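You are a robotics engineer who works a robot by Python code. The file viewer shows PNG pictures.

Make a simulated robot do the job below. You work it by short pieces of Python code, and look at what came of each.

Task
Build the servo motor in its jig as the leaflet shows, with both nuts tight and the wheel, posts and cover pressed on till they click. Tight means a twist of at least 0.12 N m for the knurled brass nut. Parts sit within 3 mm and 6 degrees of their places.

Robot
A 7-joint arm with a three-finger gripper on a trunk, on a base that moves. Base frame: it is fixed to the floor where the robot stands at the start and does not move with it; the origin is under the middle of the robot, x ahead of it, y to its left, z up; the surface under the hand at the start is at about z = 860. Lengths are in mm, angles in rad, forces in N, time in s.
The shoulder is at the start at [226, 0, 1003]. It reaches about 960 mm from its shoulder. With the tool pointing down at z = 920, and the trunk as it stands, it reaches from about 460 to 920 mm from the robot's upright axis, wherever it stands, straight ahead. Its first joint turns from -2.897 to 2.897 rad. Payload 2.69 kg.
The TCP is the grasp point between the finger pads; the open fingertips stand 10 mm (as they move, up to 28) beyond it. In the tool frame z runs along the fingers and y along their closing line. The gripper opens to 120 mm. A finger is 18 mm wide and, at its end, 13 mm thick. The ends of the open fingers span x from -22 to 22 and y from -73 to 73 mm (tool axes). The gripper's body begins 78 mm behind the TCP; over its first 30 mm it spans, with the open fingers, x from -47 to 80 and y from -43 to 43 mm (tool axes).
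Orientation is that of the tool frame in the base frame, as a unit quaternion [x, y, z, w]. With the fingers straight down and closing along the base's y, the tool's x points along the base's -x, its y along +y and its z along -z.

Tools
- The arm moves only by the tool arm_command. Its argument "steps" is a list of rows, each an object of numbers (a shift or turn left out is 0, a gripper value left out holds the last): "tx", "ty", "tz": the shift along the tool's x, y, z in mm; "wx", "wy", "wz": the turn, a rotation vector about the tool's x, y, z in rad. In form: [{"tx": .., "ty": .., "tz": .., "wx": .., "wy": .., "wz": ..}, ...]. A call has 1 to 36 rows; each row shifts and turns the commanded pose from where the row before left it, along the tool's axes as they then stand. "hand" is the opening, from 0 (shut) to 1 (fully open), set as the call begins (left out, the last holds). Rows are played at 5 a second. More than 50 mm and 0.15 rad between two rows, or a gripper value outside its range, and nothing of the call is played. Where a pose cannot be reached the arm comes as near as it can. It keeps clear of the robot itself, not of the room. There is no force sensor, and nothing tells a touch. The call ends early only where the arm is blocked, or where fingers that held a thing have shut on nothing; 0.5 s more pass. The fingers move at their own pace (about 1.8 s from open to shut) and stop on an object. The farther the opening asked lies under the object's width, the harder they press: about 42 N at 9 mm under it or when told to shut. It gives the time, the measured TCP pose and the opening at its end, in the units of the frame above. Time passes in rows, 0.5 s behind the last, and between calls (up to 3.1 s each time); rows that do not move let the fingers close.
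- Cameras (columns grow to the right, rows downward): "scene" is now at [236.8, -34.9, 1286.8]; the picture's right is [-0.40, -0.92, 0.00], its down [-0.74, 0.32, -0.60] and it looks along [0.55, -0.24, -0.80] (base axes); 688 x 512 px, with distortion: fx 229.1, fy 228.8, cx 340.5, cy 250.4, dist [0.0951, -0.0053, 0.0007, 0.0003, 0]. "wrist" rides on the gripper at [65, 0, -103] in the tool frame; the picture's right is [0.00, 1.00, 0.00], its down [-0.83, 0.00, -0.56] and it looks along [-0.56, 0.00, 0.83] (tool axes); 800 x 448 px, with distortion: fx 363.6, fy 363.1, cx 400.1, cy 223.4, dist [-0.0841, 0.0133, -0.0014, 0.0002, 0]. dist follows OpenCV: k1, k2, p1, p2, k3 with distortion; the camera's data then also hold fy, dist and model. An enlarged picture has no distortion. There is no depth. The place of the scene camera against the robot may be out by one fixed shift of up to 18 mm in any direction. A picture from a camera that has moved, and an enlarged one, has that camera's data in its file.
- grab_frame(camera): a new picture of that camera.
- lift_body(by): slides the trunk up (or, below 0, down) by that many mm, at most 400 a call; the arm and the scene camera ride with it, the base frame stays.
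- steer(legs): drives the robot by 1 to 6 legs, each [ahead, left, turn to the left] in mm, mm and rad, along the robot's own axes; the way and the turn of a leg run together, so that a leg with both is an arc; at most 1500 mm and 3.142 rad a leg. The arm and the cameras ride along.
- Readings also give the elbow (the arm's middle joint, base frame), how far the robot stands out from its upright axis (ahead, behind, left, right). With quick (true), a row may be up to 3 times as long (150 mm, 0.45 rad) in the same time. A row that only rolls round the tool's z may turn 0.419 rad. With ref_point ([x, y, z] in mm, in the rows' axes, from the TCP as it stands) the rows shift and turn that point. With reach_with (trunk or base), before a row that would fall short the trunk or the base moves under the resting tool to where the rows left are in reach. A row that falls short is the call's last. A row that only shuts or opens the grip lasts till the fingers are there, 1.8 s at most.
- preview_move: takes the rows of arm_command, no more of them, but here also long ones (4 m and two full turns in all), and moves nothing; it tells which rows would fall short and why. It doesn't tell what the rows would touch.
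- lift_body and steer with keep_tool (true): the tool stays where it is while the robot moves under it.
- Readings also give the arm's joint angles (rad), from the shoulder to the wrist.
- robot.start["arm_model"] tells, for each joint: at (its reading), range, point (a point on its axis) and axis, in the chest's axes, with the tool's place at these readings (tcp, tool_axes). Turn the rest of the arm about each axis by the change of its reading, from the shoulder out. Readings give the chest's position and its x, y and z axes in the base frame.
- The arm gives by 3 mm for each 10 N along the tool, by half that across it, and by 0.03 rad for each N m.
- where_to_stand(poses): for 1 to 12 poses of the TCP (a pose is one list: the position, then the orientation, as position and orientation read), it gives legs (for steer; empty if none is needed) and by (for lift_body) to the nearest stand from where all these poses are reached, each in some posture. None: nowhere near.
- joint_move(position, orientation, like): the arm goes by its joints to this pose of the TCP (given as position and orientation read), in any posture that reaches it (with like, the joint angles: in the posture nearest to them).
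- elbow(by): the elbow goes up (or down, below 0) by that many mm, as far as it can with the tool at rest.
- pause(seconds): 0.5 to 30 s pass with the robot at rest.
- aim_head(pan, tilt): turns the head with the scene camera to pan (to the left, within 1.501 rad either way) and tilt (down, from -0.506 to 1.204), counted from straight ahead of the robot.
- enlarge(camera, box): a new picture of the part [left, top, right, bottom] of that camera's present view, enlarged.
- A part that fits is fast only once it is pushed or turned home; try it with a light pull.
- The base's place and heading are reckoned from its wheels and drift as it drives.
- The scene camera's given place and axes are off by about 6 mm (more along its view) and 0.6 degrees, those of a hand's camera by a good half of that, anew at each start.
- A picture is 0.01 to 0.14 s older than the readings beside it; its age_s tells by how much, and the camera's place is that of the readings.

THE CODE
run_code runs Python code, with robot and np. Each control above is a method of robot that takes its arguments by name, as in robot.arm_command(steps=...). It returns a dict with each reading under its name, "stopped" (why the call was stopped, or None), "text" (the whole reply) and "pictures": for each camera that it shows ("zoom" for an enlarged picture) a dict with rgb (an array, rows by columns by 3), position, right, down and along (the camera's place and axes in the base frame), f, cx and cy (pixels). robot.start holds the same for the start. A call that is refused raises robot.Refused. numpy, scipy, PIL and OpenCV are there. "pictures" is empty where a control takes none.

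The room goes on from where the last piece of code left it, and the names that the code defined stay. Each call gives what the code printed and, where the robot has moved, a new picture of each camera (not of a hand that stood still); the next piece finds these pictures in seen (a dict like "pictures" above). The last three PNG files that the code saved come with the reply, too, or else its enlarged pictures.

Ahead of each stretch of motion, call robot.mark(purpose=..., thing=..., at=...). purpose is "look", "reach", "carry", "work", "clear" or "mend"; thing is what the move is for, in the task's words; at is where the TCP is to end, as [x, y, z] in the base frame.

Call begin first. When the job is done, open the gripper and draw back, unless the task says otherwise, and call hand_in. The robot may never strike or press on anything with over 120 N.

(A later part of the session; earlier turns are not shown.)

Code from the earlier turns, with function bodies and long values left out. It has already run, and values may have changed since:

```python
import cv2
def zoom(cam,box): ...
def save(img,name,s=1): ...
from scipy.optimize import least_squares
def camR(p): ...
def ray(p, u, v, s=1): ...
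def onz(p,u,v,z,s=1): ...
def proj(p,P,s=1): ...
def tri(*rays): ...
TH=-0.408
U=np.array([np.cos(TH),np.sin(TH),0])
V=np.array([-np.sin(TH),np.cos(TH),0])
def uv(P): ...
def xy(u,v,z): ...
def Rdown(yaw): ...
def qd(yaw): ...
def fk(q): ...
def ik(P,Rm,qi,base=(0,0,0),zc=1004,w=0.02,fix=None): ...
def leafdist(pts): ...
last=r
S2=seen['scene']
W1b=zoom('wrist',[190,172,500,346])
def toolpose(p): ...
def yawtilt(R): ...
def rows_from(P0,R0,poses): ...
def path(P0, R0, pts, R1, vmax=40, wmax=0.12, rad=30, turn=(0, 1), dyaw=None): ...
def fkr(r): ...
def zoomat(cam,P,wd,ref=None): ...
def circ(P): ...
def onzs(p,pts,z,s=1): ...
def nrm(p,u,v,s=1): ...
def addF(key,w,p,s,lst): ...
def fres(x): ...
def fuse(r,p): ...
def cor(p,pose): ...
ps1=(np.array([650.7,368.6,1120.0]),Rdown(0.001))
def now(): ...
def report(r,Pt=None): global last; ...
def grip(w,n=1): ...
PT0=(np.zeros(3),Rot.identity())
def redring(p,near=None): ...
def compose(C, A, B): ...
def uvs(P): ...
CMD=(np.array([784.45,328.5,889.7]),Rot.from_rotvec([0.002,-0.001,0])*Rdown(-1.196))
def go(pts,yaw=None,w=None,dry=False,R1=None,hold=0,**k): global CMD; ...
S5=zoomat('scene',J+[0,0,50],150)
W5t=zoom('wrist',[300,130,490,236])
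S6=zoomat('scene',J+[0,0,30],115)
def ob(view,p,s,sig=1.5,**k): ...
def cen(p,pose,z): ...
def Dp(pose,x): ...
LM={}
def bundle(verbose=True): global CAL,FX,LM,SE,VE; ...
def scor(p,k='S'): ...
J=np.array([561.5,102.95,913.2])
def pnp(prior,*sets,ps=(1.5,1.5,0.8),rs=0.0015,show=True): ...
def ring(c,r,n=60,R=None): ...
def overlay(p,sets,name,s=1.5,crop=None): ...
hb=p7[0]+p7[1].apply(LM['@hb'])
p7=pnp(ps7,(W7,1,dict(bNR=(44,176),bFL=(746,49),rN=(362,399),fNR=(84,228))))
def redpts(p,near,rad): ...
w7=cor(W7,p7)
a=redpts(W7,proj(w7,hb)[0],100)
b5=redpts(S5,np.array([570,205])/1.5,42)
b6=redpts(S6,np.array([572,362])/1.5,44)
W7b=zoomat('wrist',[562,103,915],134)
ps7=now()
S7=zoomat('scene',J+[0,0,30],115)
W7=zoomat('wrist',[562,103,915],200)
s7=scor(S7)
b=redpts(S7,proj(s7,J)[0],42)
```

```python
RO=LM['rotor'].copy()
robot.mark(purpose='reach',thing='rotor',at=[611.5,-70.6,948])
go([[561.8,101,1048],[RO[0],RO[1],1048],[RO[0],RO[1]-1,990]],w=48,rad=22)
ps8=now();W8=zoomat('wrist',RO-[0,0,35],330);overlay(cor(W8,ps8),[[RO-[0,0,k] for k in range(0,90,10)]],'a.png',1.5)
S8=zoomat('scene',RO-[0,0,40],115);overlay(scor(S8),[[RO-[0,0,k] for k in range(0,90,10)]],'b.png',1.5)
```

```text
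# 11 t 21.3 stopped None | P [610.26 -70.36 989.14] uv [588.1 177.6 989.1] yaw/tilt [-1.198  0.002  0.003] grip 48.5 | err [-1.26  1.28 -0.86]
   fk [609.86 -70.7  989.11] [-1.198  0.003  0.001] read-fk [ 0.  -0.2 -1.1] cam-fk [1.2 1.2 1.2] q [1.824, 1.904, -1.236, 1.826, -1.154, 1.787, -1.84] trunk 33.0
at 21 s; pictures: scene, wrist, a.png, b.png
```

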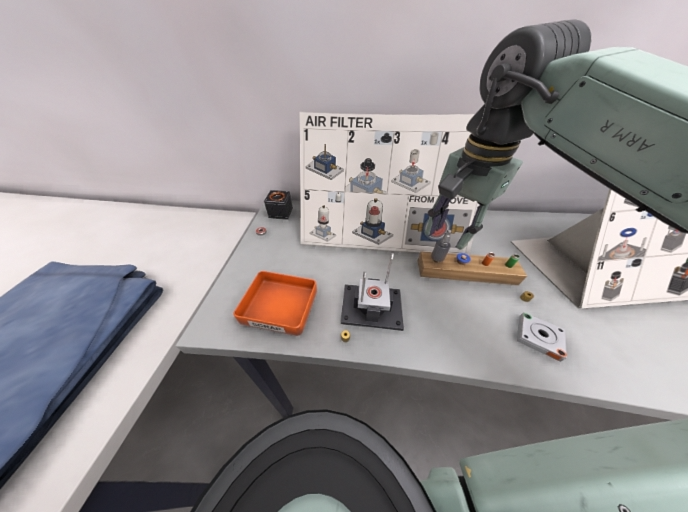

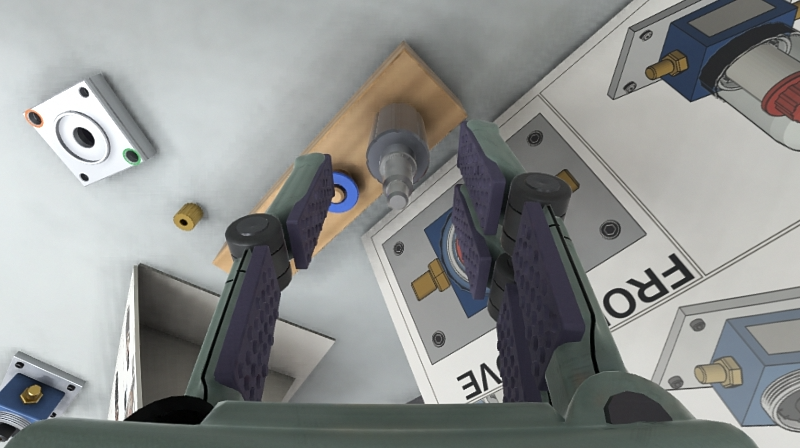

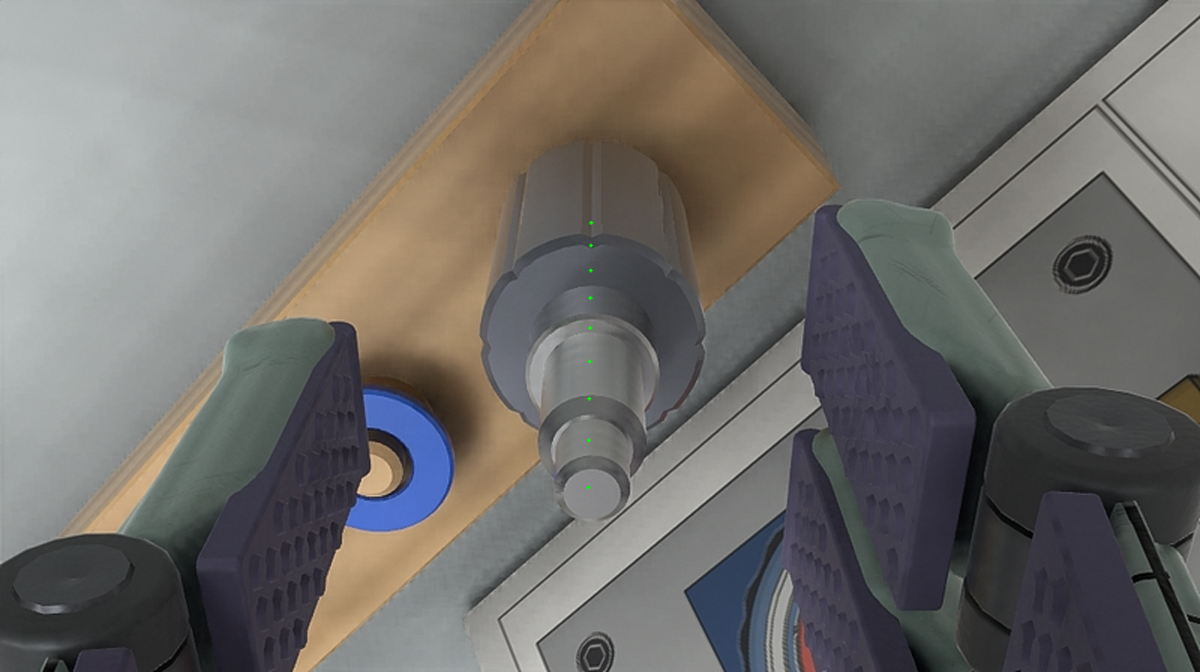

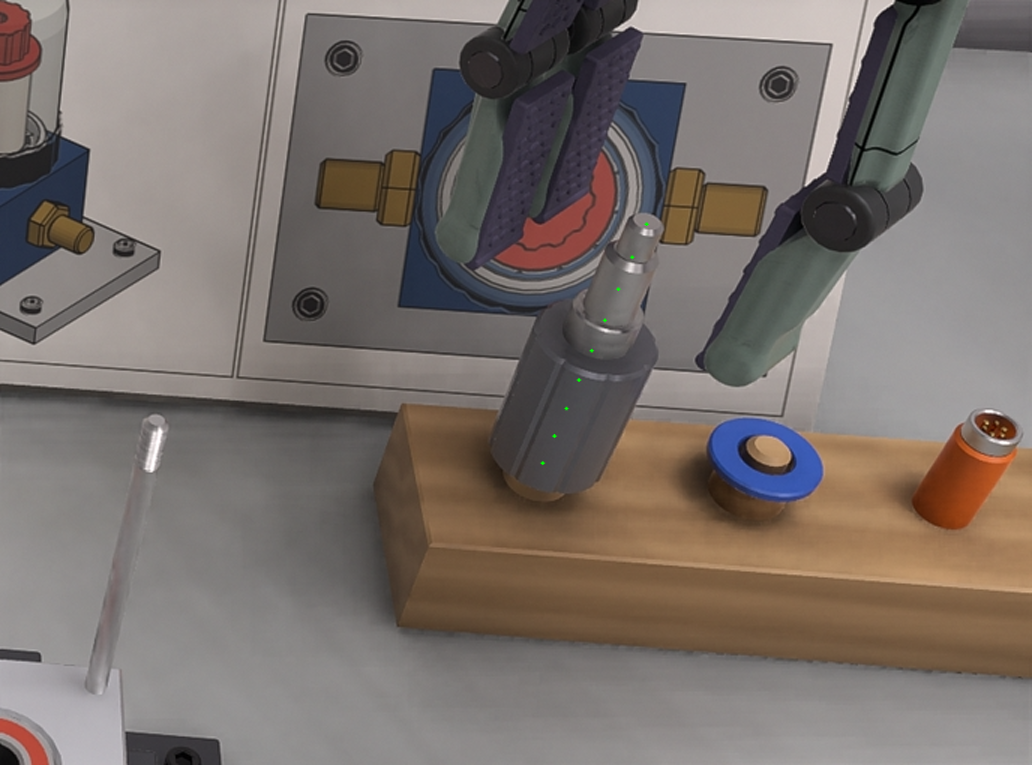

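```python
W8c=zoom('wrist',[0,60,320,239]);W8k=zoom('wrist',[340,25,500,115])
print(tri(ray(cor(W8,ps8),591,494,1.5),ray(scor(S8),645,223,1.5)))
go([CMD[0]+[1.3,-0.5,-43]],w=40,vmax=20)
grip(16)
ps9=now();W9=zoomat('wrist',RO-[0,0,25],330);save(W9['rgb'],'a.png',1.5)
S9=zoomat('scene',RO-[0,0,40],115);save(S9['rgb'],'b.png',1)
save(W8c['rgb'],'c.png',1.5)
```

```text
(array([612.348, -71.432, 978.59 ]), [0.22, 0.22])
# 12 t 22.6 stopped None | P [612.6  -71.77 947.56] uv [590.8 177.2 947.6] yaw/tilt [-1.199  0.004  0.002] grip 40.4 | err [-0.22  0.36  0.56]
   fk [611.77 -71.97 947.29] [-1.199  0.004  0.001] read-fk [-0.1 -0.2  0. ] cam-fk [2.6 0.8 0.8] q [1.829, 1.848, -1.295, 1.883, -1.218, 1.733, -1.822] trunk 33.0
# 13 t 23.5 stopped None | P [612.54 -71.91 947.63] uv [590.8 177.  947.6] yaw/tilt [-1.199  0.004  0.002] grip 27.5 | err None
   fk [611.77 -71.97 947.29] [-1.199  0.004  0.001] read-fk [-0.2 -0.4  0.1] cam-fk [2.5 0.6 0.9] q [1.829, 1.848, -1.295, 1.883, -1.218, 1.733, -1.822] trunk 33.0
at 24 s; pictures: scene, wrist, a.png, b.png, c.png
```

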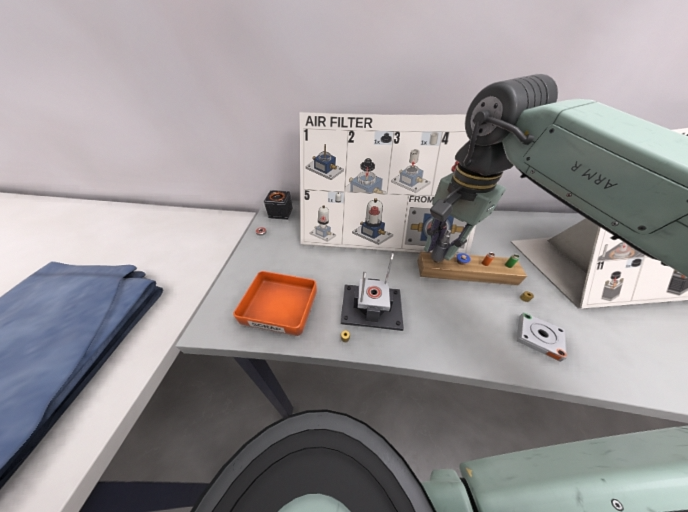

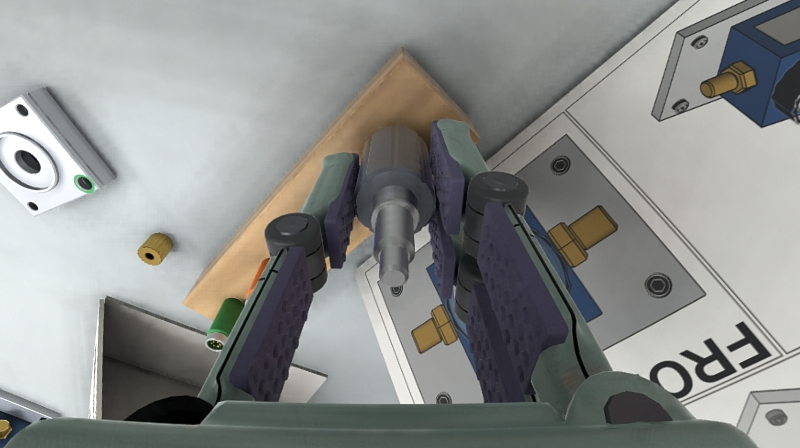

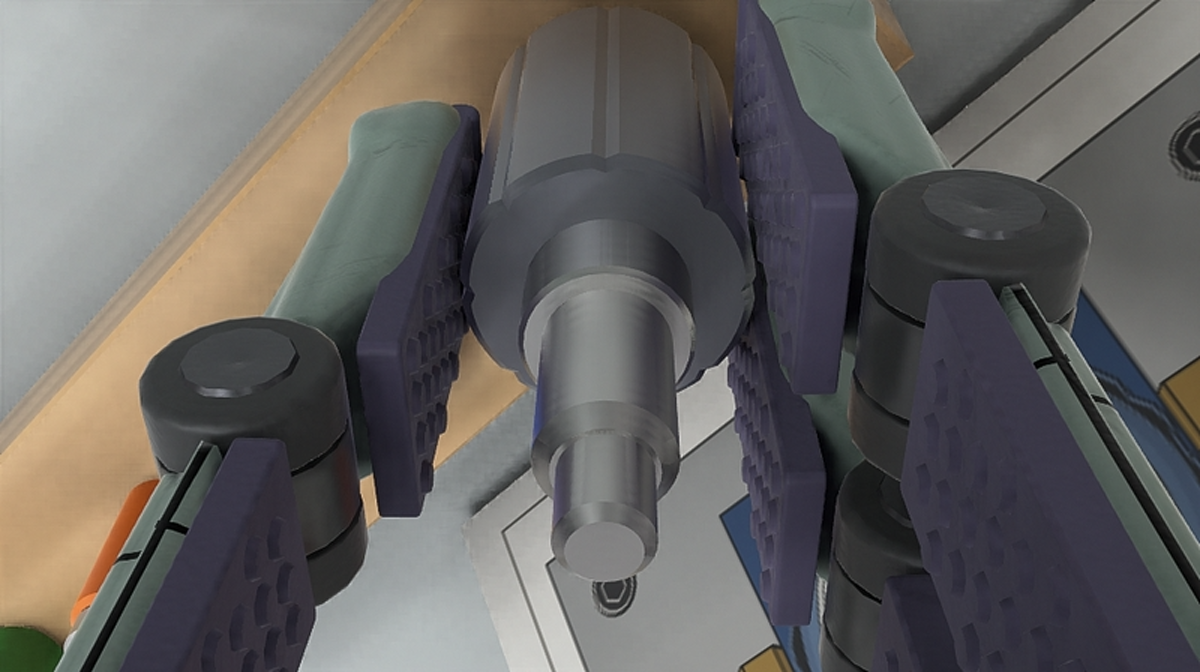

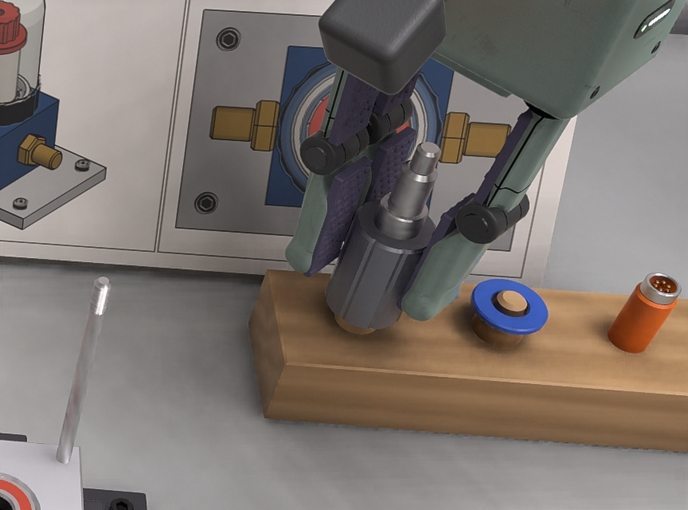

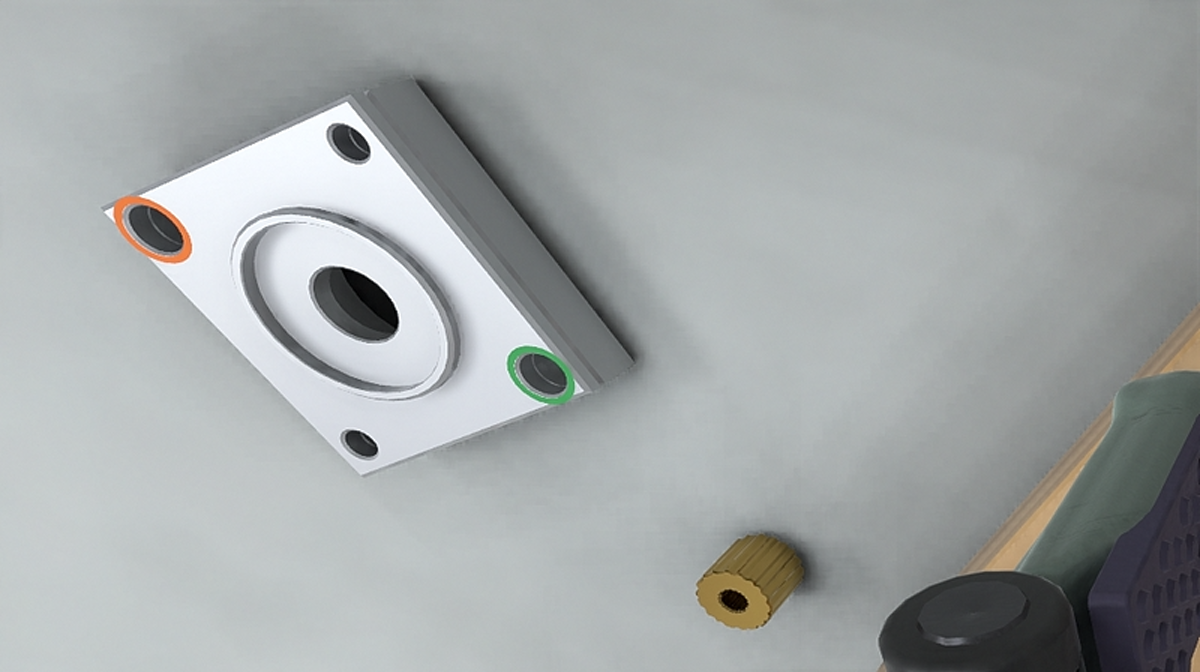

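```python
robot.mark(purpose='carry',thing='rotor',at=[561.5,103,962])
P=CMD[0]
go([[P[0],P[1],1042],xy(432,228,1042),[561.5,101.8,1042],[561.5,101.8,1010]],rad=45,vmax=36)
ps10=now();W10=zoom('wrist',[230,0,570,190]);save(W10['rgb'],'a.png',1.5)
W10t=zoom('wrist',[225,120,565,310]);save(W10t['rgb'],'b.png',1.5)
S10=zoomat('scene',J+[0,0,50],115);overlay(scor(S10),[[J+[0,0,k] for k in range(0,140,10)]],'c.png',1.5)
```

```text
# 14 t 26.4 stopped None | P [ 561.58  103.95 1009.01] uv [ 474.2  318.2 1009. ] yaw/tilt [-1.199  0.004  0.001] grip 27.5 | err [ 0.08  2.15 -0.99]
   fk [ 561.15  104.45 1009.12] [-1.2    0.004  0.001] read-fk [ 1.2 -0.7  0.4] cam-fk [ 0.  -0.8 -0.7] q [1.813, 1.913, -0.955, 2.232, -0.911, 1.792, -1.337] trunk 33.0
at 26 s; pictures: scene, wrist, a.png, b.png, c.png
```

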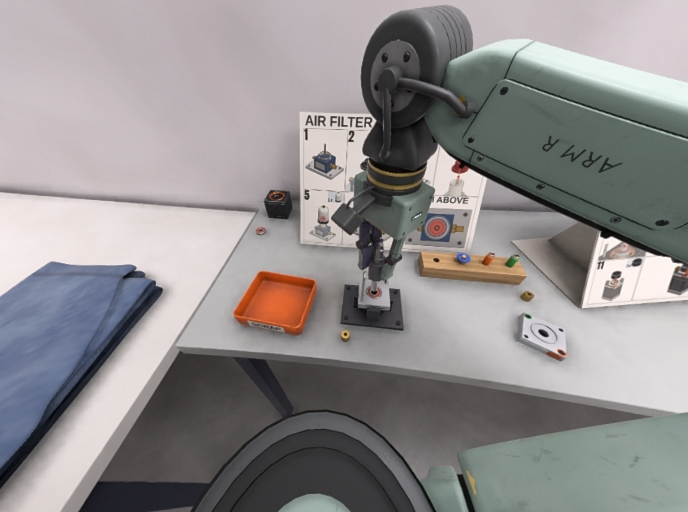

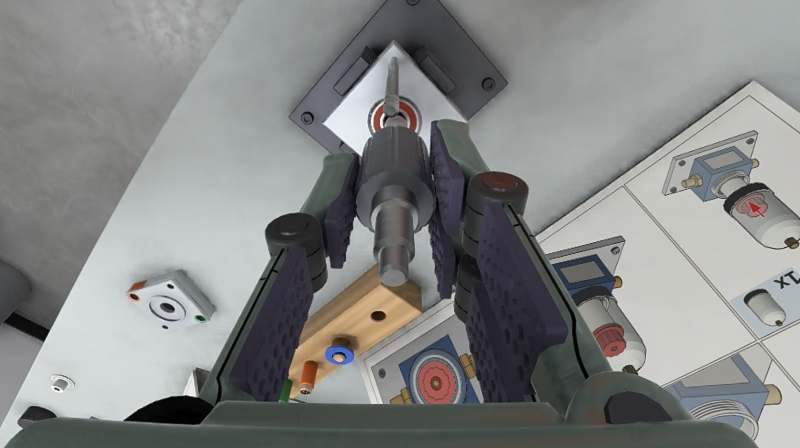

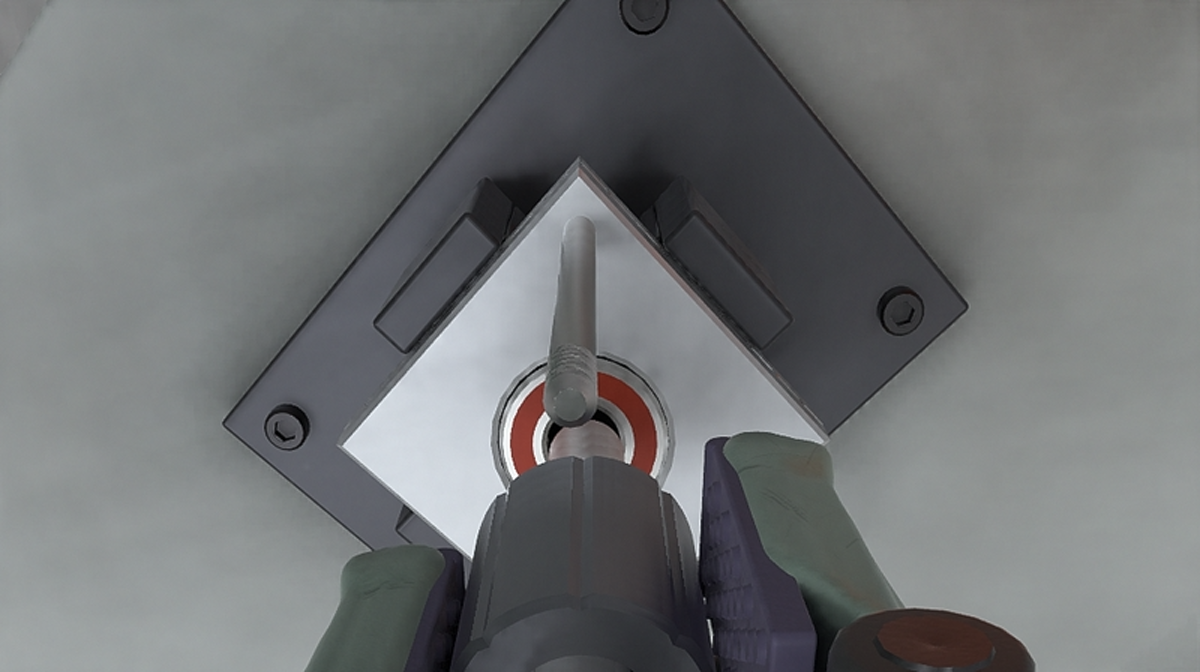

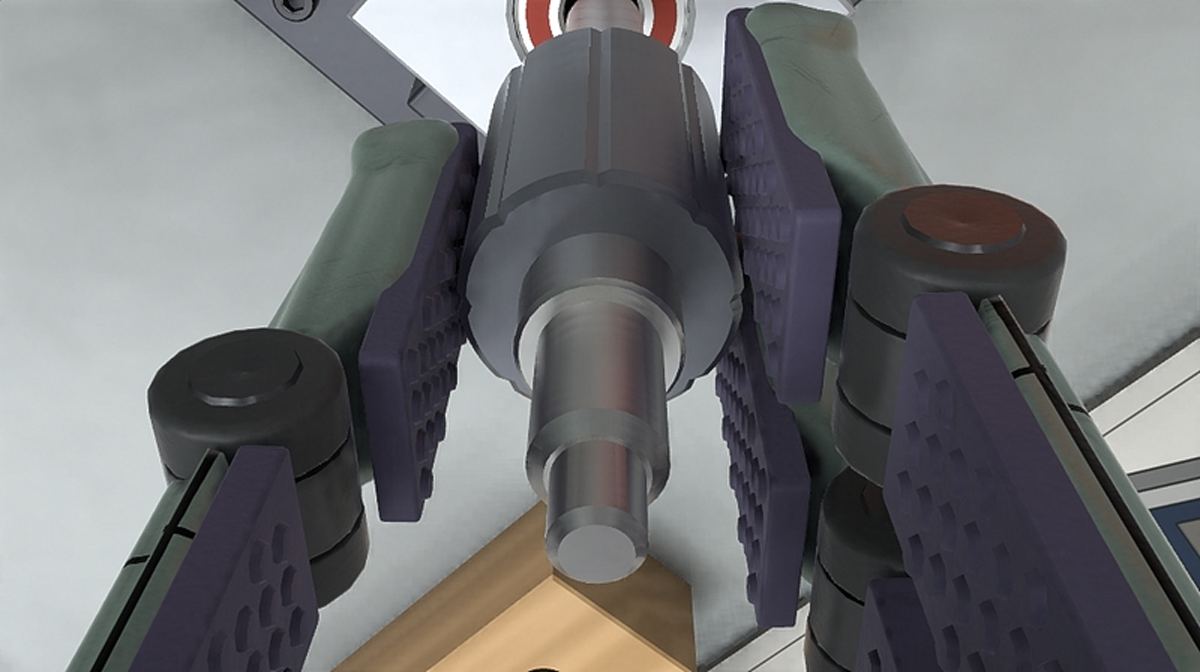

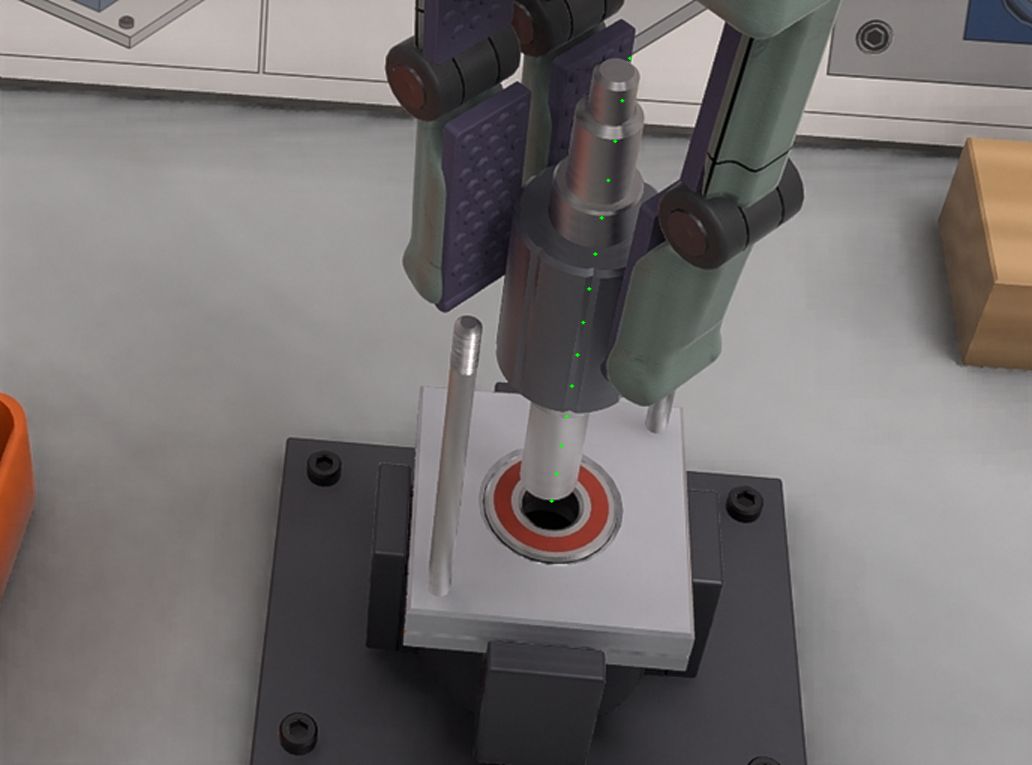

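```python
p10=pnp(ps10,(W10,1.5,dict(bNR=(285,430),bFL=(901,312),bNL=(644,9),rN=(569,405),fNR=(337,446),fFL=(831,441))))
top,e=tri(ray(cor(W10t,p10),596,554,1.5),ray(scor(S10),617,69,1.5));print('top',top,e,'in tool',p10[1].inv().apply(top-p10[0]))
W10z=zoom('wrist',[328,85,462,160]);save(W10z['rgb'],'a.png',1.25)
def crop(p,box,s,name):
    im=cv2.resize(np.ascontiguousarray(p['rgb'][box[1]:box[3],box[0]:box[2]]),None,fx=s,fy=s,interpolation=cv2.INTER_CUBIC);save(im,name)
    q=dict(p);q['rgb']=im;q['f']=p['f']*s;q['cx']=(p['cx']-box[0]+0.5)*s-0.5;q['cy']=(p['cy']-box[1]+0.5)*s-0.5;return q
S10z=crop(S10,[310,240,430,380],5,'b.png')
```

```text
pnp [ 561.38  104.15 1008.91] [-1.199  0.003  0.001] res [-0.5 -0.  -0.2  1.1 -0.3 -2.5  0.5  0.1  1.6  0.5 -1.7  0. ]
top [ 561.694  104.828 1040.928] [0.03, 0.03] in tool [  0.519   0.628 -32.016]
at 26 s; pictures: a.png, b.png
```

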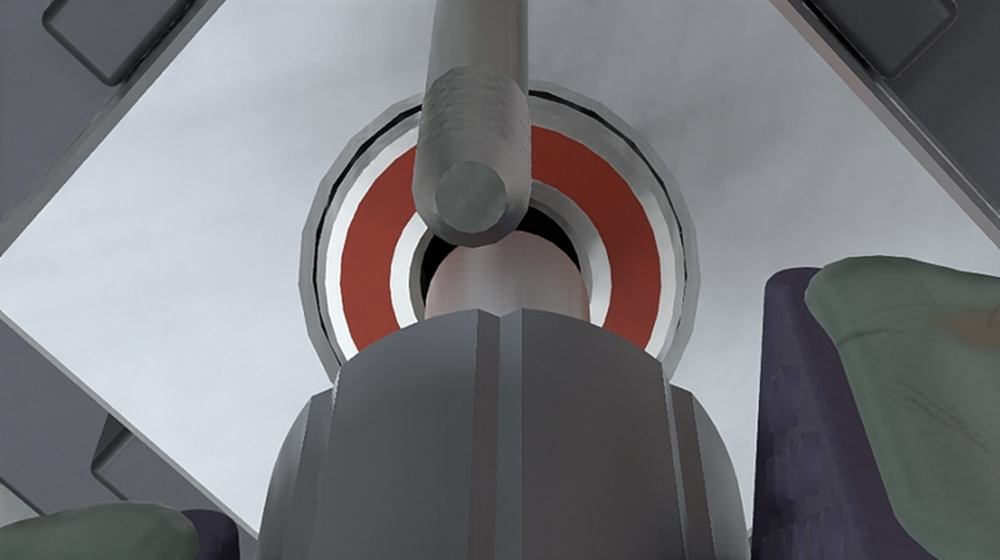

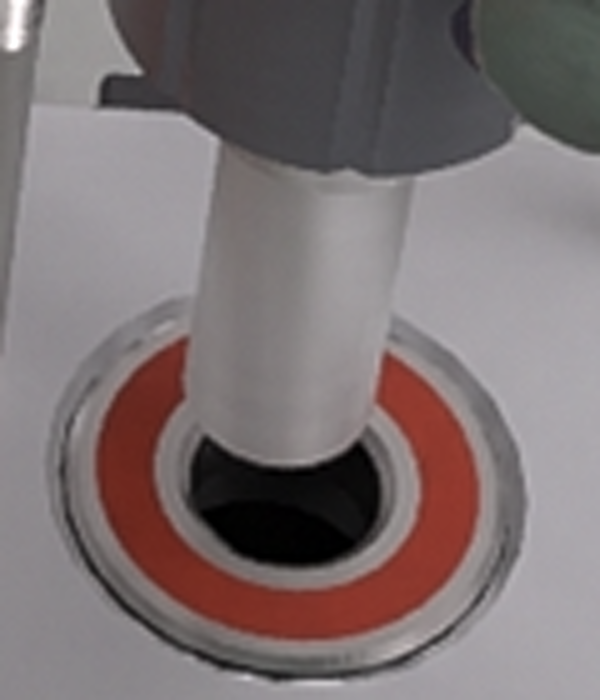

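```python
def circ3(sets,z0,r0=None):
    # horizontal circle seen in several pictures: sets = (cam,scale,points)
    c=circ(onzs(sets[0][0],sets[0][2],z0,sets[0][1]))[0]
    RS=[ray(p,u,v,s) for p,s,pts in sets for u,v in pts];O=np.array([r[0] for r in RS]);D=np.array([r[1] for r in RS])
    def f(x):
        P=O+D*((x[2]-O[:,2])/D[:,2])[:,None];e=np.linalg.norm(P[:,:2]-x[:2],axis=1)-x[3]
        return np.r_[e,(x[2]-z0)*0.01,0 if r0 is None else (x[3]-r0)*5]
    s=least_squares(f,[c[0],c[1],z0,c[2]]);return s.x.round(2),np.abs(s.fun).max().round(2)
w=cor(W10z,p10);sc=scor(S10z)
print('shaft end',circ3([(w,1.25,[(427,296),(436,272),(453,250),(520,231),(552,243),(578,270),(586,295)]),(sc,5,[(186,395),(204,433),(240,459),(285,467),(330,456),(362,430)])],925))
print('bore (red ring)',circ3([(w,1.25,[(341,280),(350,225),(378,178),(412,148),(535,127),(590,150),(632,193),(660,270),(650,335),(355,345)]),(sc,5,[(96,470),(112,402),(160,352),(420,375),(465,430),(481,500),(455,580),(385,627),(300,639),(205,615),(125,548)])],913))
print('axis by tool',top+p10[1].apply([0,0,115]))
```

```text
shaft end (array([555.71, 121.24, 969.07,   4.07]), np.float64(1.64))
bore (red ring) (array([556.97, 115.99, 954.26,   9.51]), np.float64(2.44))
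axis by tool [561.993 104.955 925.928]
at 26 s; pictures: none, as the robot has not moved
```

```python
print('shaft end',circ3([(w,1.25,[(427,296),(436,272),(453,250),(520,231),(552,243),(578,270),(586,295)]),(sc,1,[(186,395),(204,433),(240,459),(285,467),(330,456),(362,430)])],925))
print('bore (red ring)',circ3([(w,1.25,[(341,280),(350,225),(378,178),(412,148),(535,127),(590,150),(632,193),(660,270),(650,335),(355,345)]),(sc,1,[(96,470),(112,402),(160,352),(420,375),(465,430),(481,500),(455,580),(385,627),(300,639),(205,615),(125,548)])],913))
```

```text
shaft end (array([561.56, 104.62, 922.5 ,   5.71]), np.float64(0.21))
bore (red ring) (array([561.68, 102.64, 912.01,  12.16]), np.float64(0.22))
at 26 s; pictures: none, as the robot has not moved
```

```python
P=CMD[0]
go([P+[0.1,-2.0,-3],P+[0.1,-2.0,-15]],vmax=5,rad=2)
ps11=now();W11=zoom('wrist',[230,0,570,190]);save(W11['rgb'],'a.png',1.5)
S11=zoomat('scene',J+[0,0,50],115);overlay(scor(S11),[[J+[0,0,k] for k in range(0,140,10)]],'c.png',1.5)
```

```text
# 15 t 27.6 stopped None | P [561.49 101.09 994.71] uv [475.3 315.6 994.7] yaw/tilt [-1.198  0.002  0.003] grip 27.5 | err [-0.11  1.29 -0.29]
   fk [560.41 101.23 994.11] [-1.201  0.002  0.003] read-fk [2.  0.2 1.3] cam-fk [ 1.3 -0.6  0.5] q [1.82, 1.888, -0.983, 2.258, -0.941, 1.778, -1.339] trunk 33.0
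at 28 s; pictures: scene, wrist, a.png, c.png
```

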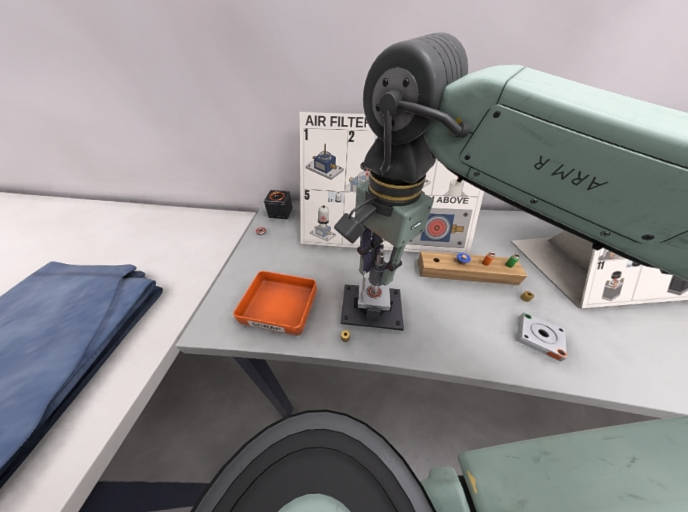

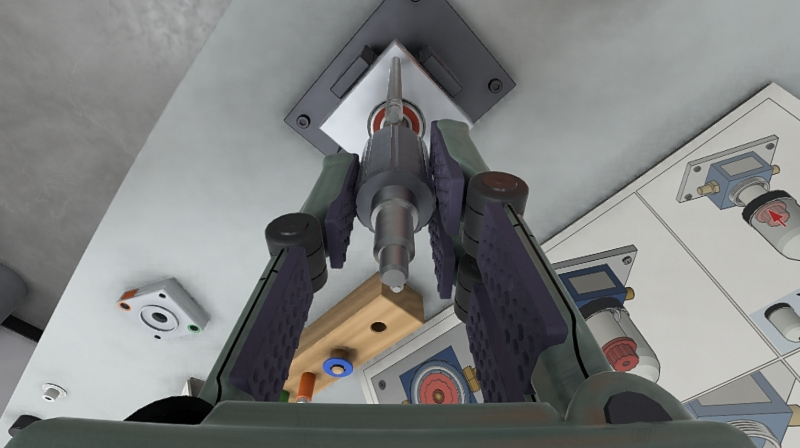

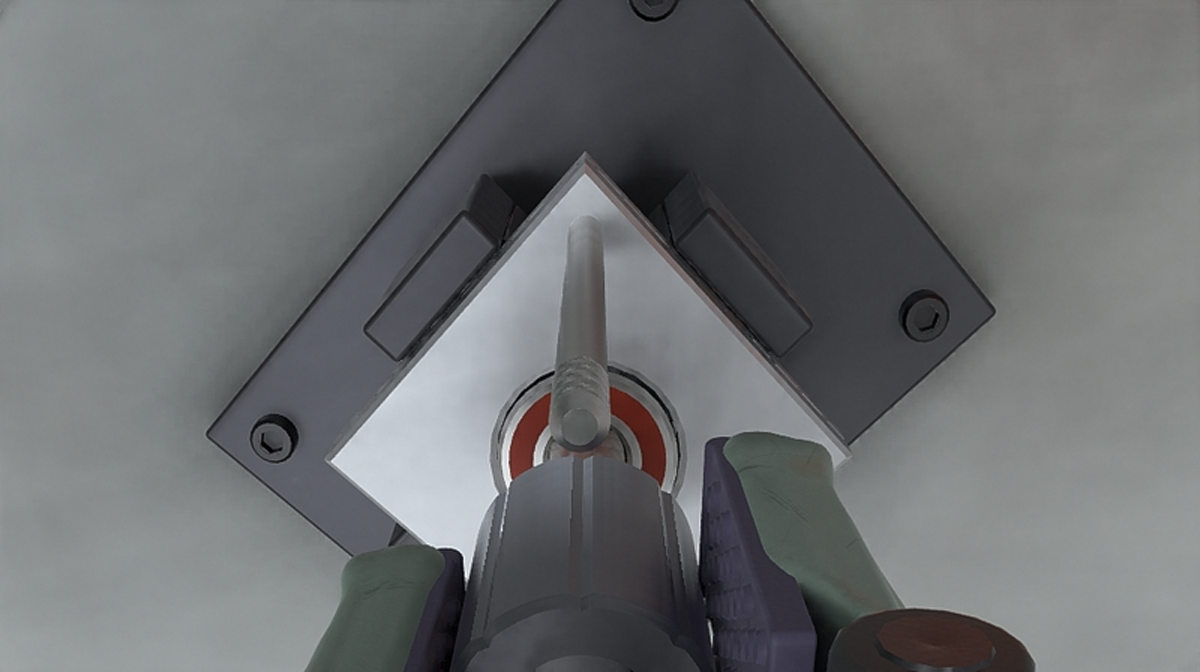

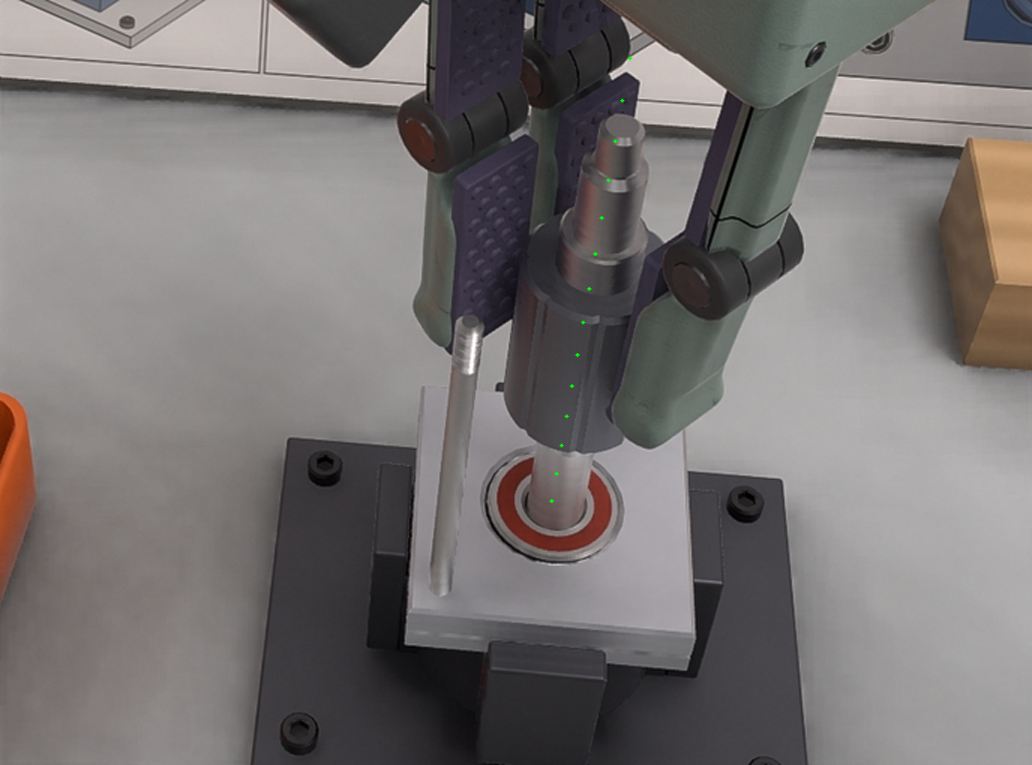

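```python
P=CMD[0]
go([[P[0]+0.1,P[1]+0.8,965.0]],vmax=10)
ps12=now();W12=zoom('wrist',[225,100,565,290]);save(W12['rgb'],'a.png',1)
S12=zoomat('scene',J+[0,0,50],115);overlay(scor(S12),[[J+[0,0,k] for k in range(0,140,10)]],'c.png',1.5)
```

```text
# 16 t 28.9 stopped None | P [559.5  102.19 967.23] uv [473.  315.8 967.2] yaw/tilt [-1.199  0.004  0.001] grip 27.5 | err [-2.2   1.59  2.23]
   fk [559.   102.37 967.47] [-1.201  0.004 -0.001] read-fk [ 0.3 -0.8 -0.5] cam-fk [ 1.2  0.2 -0.3] q [1.824, 1.854, -1.033, 2.314, -0.995, 1.742, -1.323] trunk 33.0
at 29 s; pictures: scene, wrist, a.png, c.png
```

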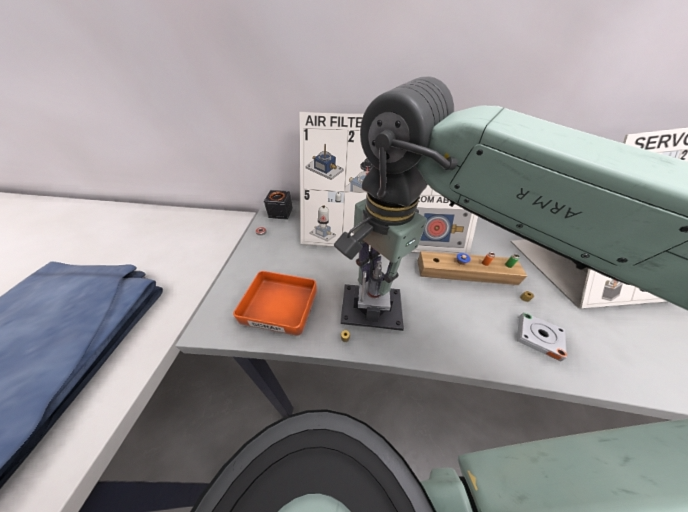

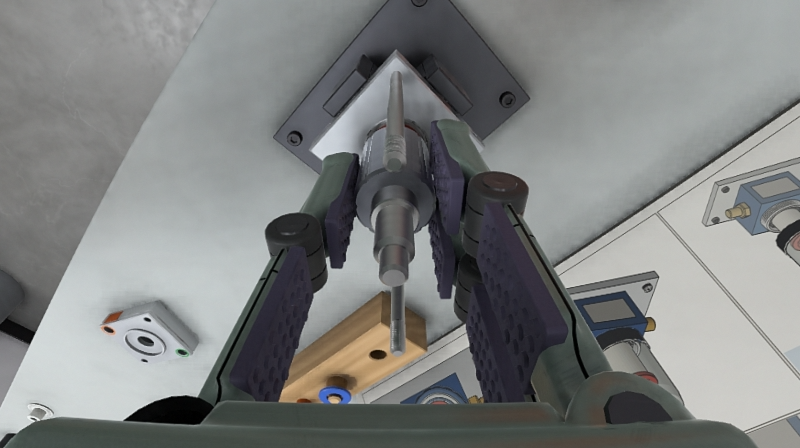

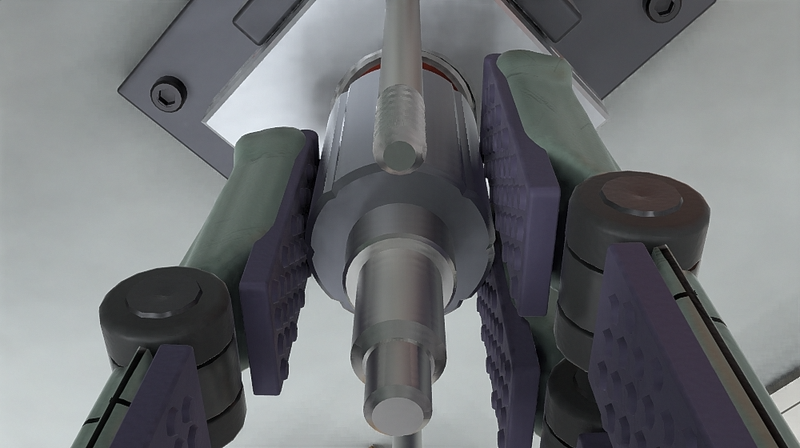

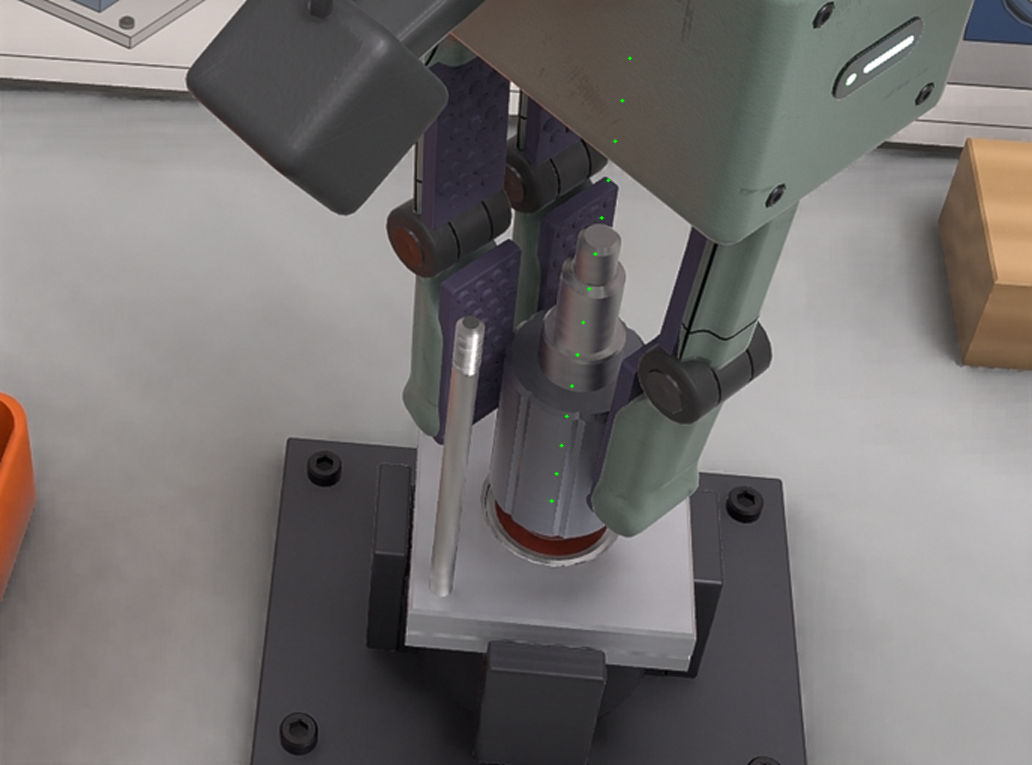

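```python
robot.mark(purpose='clear',thing='rotor',at=[561.5,101,1048])
grip(38)
H=onzs(cor(W1b,ps1),[(380,514),(517,552),(479,635),(348,600)],917.5,1.5);ST=H.mean(0);print(uvs(H),ST,uv(ST))
robot.mark(purpose='reach',thing='stator',at=[float(ST[0]),float(ST[1]),916])
P=CMD[0]
go([[P[0]-0.5,P[1]+0.5,1030]],w=44,vmax=25)
go([[P[0],P[1],1056],xy(570,560,1050),xy(735,uv(ST)[1],985)],yaw=TH,w=82,rad=60,turn=(0.12,0.9))
ps13=now();W13=zoomat('wrist',ST-[0,0,15],260);save(W13['rgb'],'a.png',1.5)
S13=zoom('scene',[190,70,420,240]);save(S13['rgb'],'b.png',1.5)
```

```text
# 17 t 29.7 stopped None | P [559.99 102.14 962.78] uv [473.5 315.9 962.8] yaw/tilt [-1.199  0.003  0.003] grip 37.7 | err None
   fk [559.14 102.14 962.98] [-1.202  0.004  0.001] read-fk [ 1.8 -0.3  0.2] cam-fk [ 0.8  0.3 -0.8] q [1.826, 1.848, -1.04, 2.321, -1.002, 1.737, -1.321] trunk 33.0
[[748.966 574.283 917.5  ]
 [748.744 619.974 917.5  ]
 [794.979 619.877 917.5  ]
 [794.836 574.026 917.5  ]] [945.412 241.77  917.5  ] [771.881 597.04  917.5  ]
# 18 t 30.9 stopped None | P [ 558.54  104.67 1028.49] uv [ 471.2  317.7 1028.5] yaw/tilt [-1.199  0.005  0.002] grip 44.1 | err [-2.66  3.57 -1.51]
   fk [ 558.22  104.67 1028.82] [-1.201  0.006  0.   ] read-fk [-0.4 -0.3 -0.7] cam-fk [ 1.4  0.3 -0.3] q [1.812, 1.929, -0.913, 2.197, -0.878, 1.827, -1.34] trunk 33.0
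# 19 t 34.0 stopped None | P [908.75 255.22 986.28] uv [732.9 594.8 986.3] yaw/tilt [-0.412 -0.    -0.004] grip 81.9 | err [-2.81 -1.18  1.28]
   fk [908.66 255.79 985.9 ] [-0.413  0.    -0.005] read-fk [-0.4 -0.4  0.2] cam-fk [ 0.6 -1.3  0.9] q [0.637, 1.922, -1.454, 1.19, -1.285, 1.805, -2.124] trunk 33.0
at 34 s; pictures: scene, wrist, a.png, b.png
```

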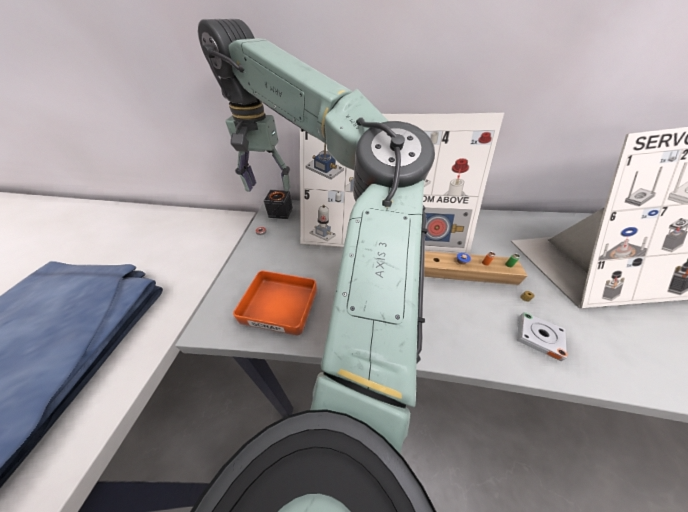

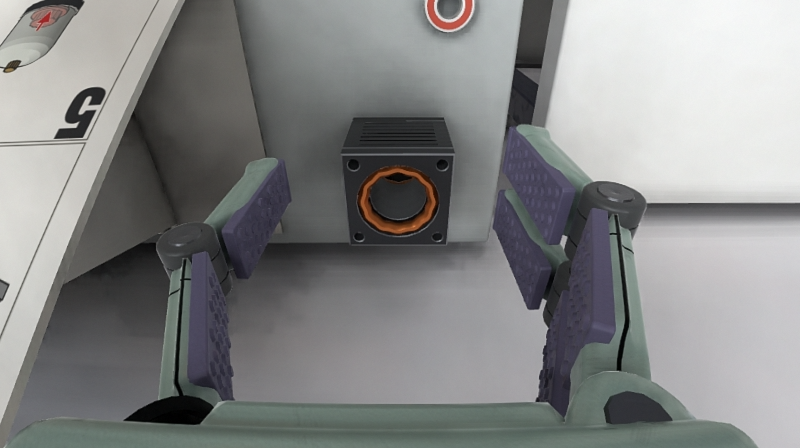

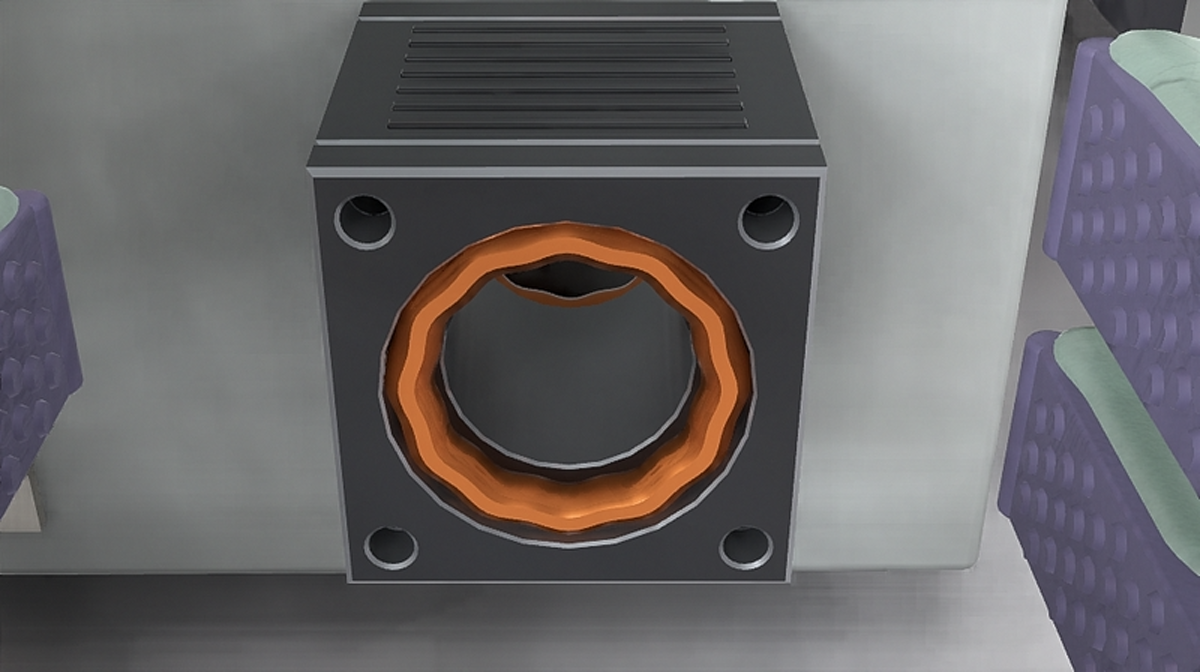

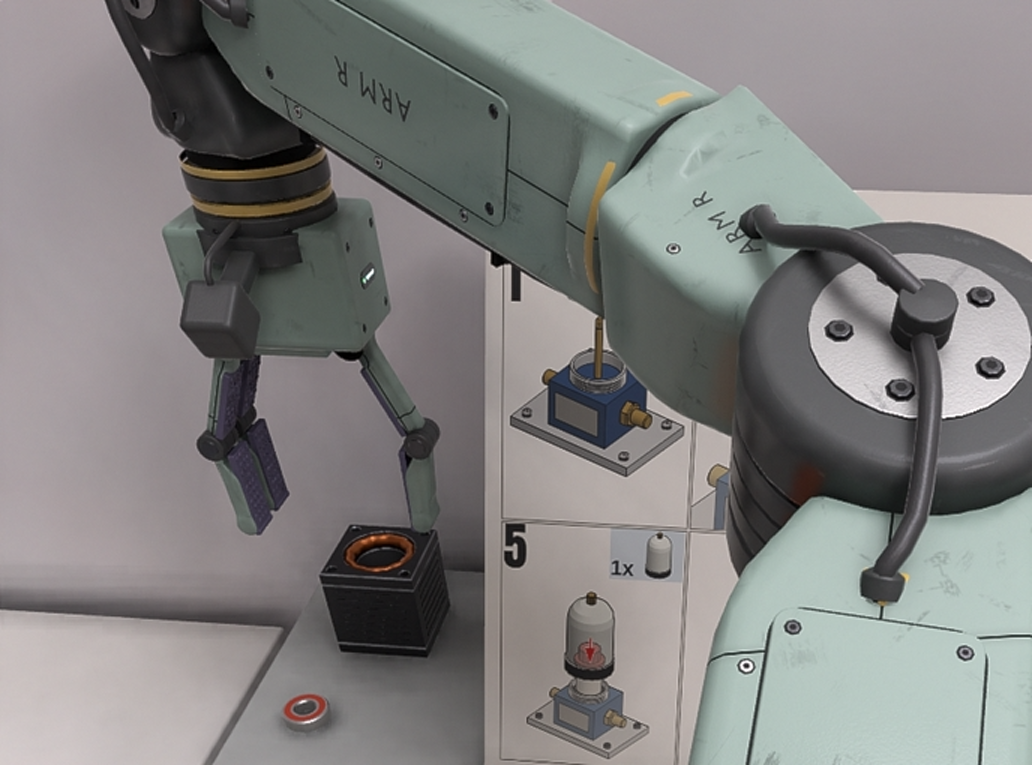

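```python
w=cor(W13,ps13)
hs=[(365,222),(769,221),(746,548),(391,549)]
for z in (915,917,919):
    H=onzs(w,hs,z,1.5);print(z,uv(H.mean(0)),np.linalg.norm(H[0]-H[2]),np.linalg.norm(H[1]-H[3]),np.arctan2(*((H[3]+H[2]-H[0]-H[1])[[1,0]])),np.arctan2(*((H[1]+H[2]-H[0]-H[3])[[1,0]]))-np.pi/2)
print([tri(ray(w,*a,1.5),ray(cor(W1b,ps1),*b,1.5)) for a,b in zip(hs,[(380,514),(517,552),(479,635),(348,600)])])
o,d=ray(scor(S2),300,112)
for u in (760,780,800): t=(u-o@U)/(d@U);print(uv(o+d*t))
wf=cor(seen['wrist'],ps13)
for q in [(168,0),(107,140),(0,405)]:
    o,d=ray(wf,*q);t=(509-o@V)/(d@V);print('edge',uv(o+d*t))
print('rear edge',uv(onz(wf,400,242,859)),'bearing B',uv(onz(wf,450,7,867)))
q,e,pts=ik(xy(772,597,924),Rdown(TH).as_matrix(),np.array(last['joint angles']),(86.4,259.8,0.002),zc=1004.7);print(q,e,leafdist(pts),uvs(pts))
print(last['text'])
```

```text
915 [771.898 595.544 915.   ] 65.35669653327429 65.68520866953013 -0.4111020307993395 -0.4060881634252913
917 [770.698 595.571 917.   ] 64.60035494366886 64.92506536710077 -0.41110203079934066 -0.40608816342529264
919 [769.497 595.598 919.   ] 63.84401335406345 64.16492206467147 -0.41110203079933993 -0.4060881634252931
[(array([912.586, 230.603, 920.082]), [0.53, 0.53]), (array([931.027, 271.884, 919.171]), [0.73, 0.73]), (array([971.591, 254.035, 920.436]), [0.73, 0.73]), (array([953.382, 212.811, 920.831]), [0.43, 0.43])]
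[ 760.     498.075 1131.662]
[ 780.     503.454 1126.048]
[ 800.     508.834 1120.435]
edge [670.165 509.    933.525]
edge [704.938 509.    988.758]
edge [ 741.236  509.    1051.825]
rear edge [840.834 596.116 859.   ] bearing B [678.188 623.468 867.   ]
[ 0.592  1.829 -1.528  1.087 -1.36   1.727 -2.215] 5.422576116602224e-05 81.53407565697991 [[ 183.128  362.682 1102.9  ]
 [ 183.128  362.682 1002.9  ]
 [ 285.826  343.717 1030.441]
 [ 531.476  334.364 1096.164]
 [ 626.736  403.694 1121.386]
 [ 771.992  597.004 1159.4  ]
 [ 772.016  596.932 1089.4  ]]
clock: 34.0
position: [908.3, 255.4, 986.1]
orientation: [0.206, 0.979, -0.002, 0.001]
grip_width: 81.9
joint angles: [0.637, 1.922, -1.454, 1.19, -1.285, 1.805, -2.124]
elbow: [603.6, 87.3, 1129.4]
joints allow a turn about the tool's z of: [5.236, -0.873]
trunk travel left (down, up): [-580.0, 33.0]
robot x, y, heading: [87.4, 259.1, 0.0]
stands out: [873.0, 306.0, 306.0, 306.0]
chest position: [212.1, 259.4, 1001.2]
chest axes: [[1.0, -0.0019, 0.0001], [0.0019, 1.0, 0.0], [-0.0001, 0.0, 1.0]]
head pan, tilt: [-0.3, 0.801]
at 34 s; pictures: none, as the robot has not moved
```

```python
tgt=xy(770.7,595.6,925)+[1.8,0.6,-0.5]
go([tgt+[-3,1,28],tgt],w=74,vmax=22,yaw=TH+0.003)
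ps14=now();W14=zoomat('wrist',xy(770.7,595.6,917),360);save(W14['rgb'],'a.png',1.5)
S14=zoom('scene',[190,70,420,240]);save(S14['rgb'],'b.png',1.5)
```

```text
# 20 t 35.3 stopped None | P [945.16 241.3  926.04] uv [771.8 596.5 926. ] yaw/tilt [-0.413 -0.    -0.003] grip 74.2 | err [-0.4  -0.21  1.54]
   fk [944.61 241.9  925.14] [-0.414  0.001 -0.004] read-fk [ 0.5 -1.7  1.9] cam-fk [ 1.1 -0.1  0.9] q [0.588, 1.833, -1.525, 1.091, -1.361, 1.731, -2.204] trunk 33.0
at 35 s; pictures: scene, wrist, a.png, b.png
```

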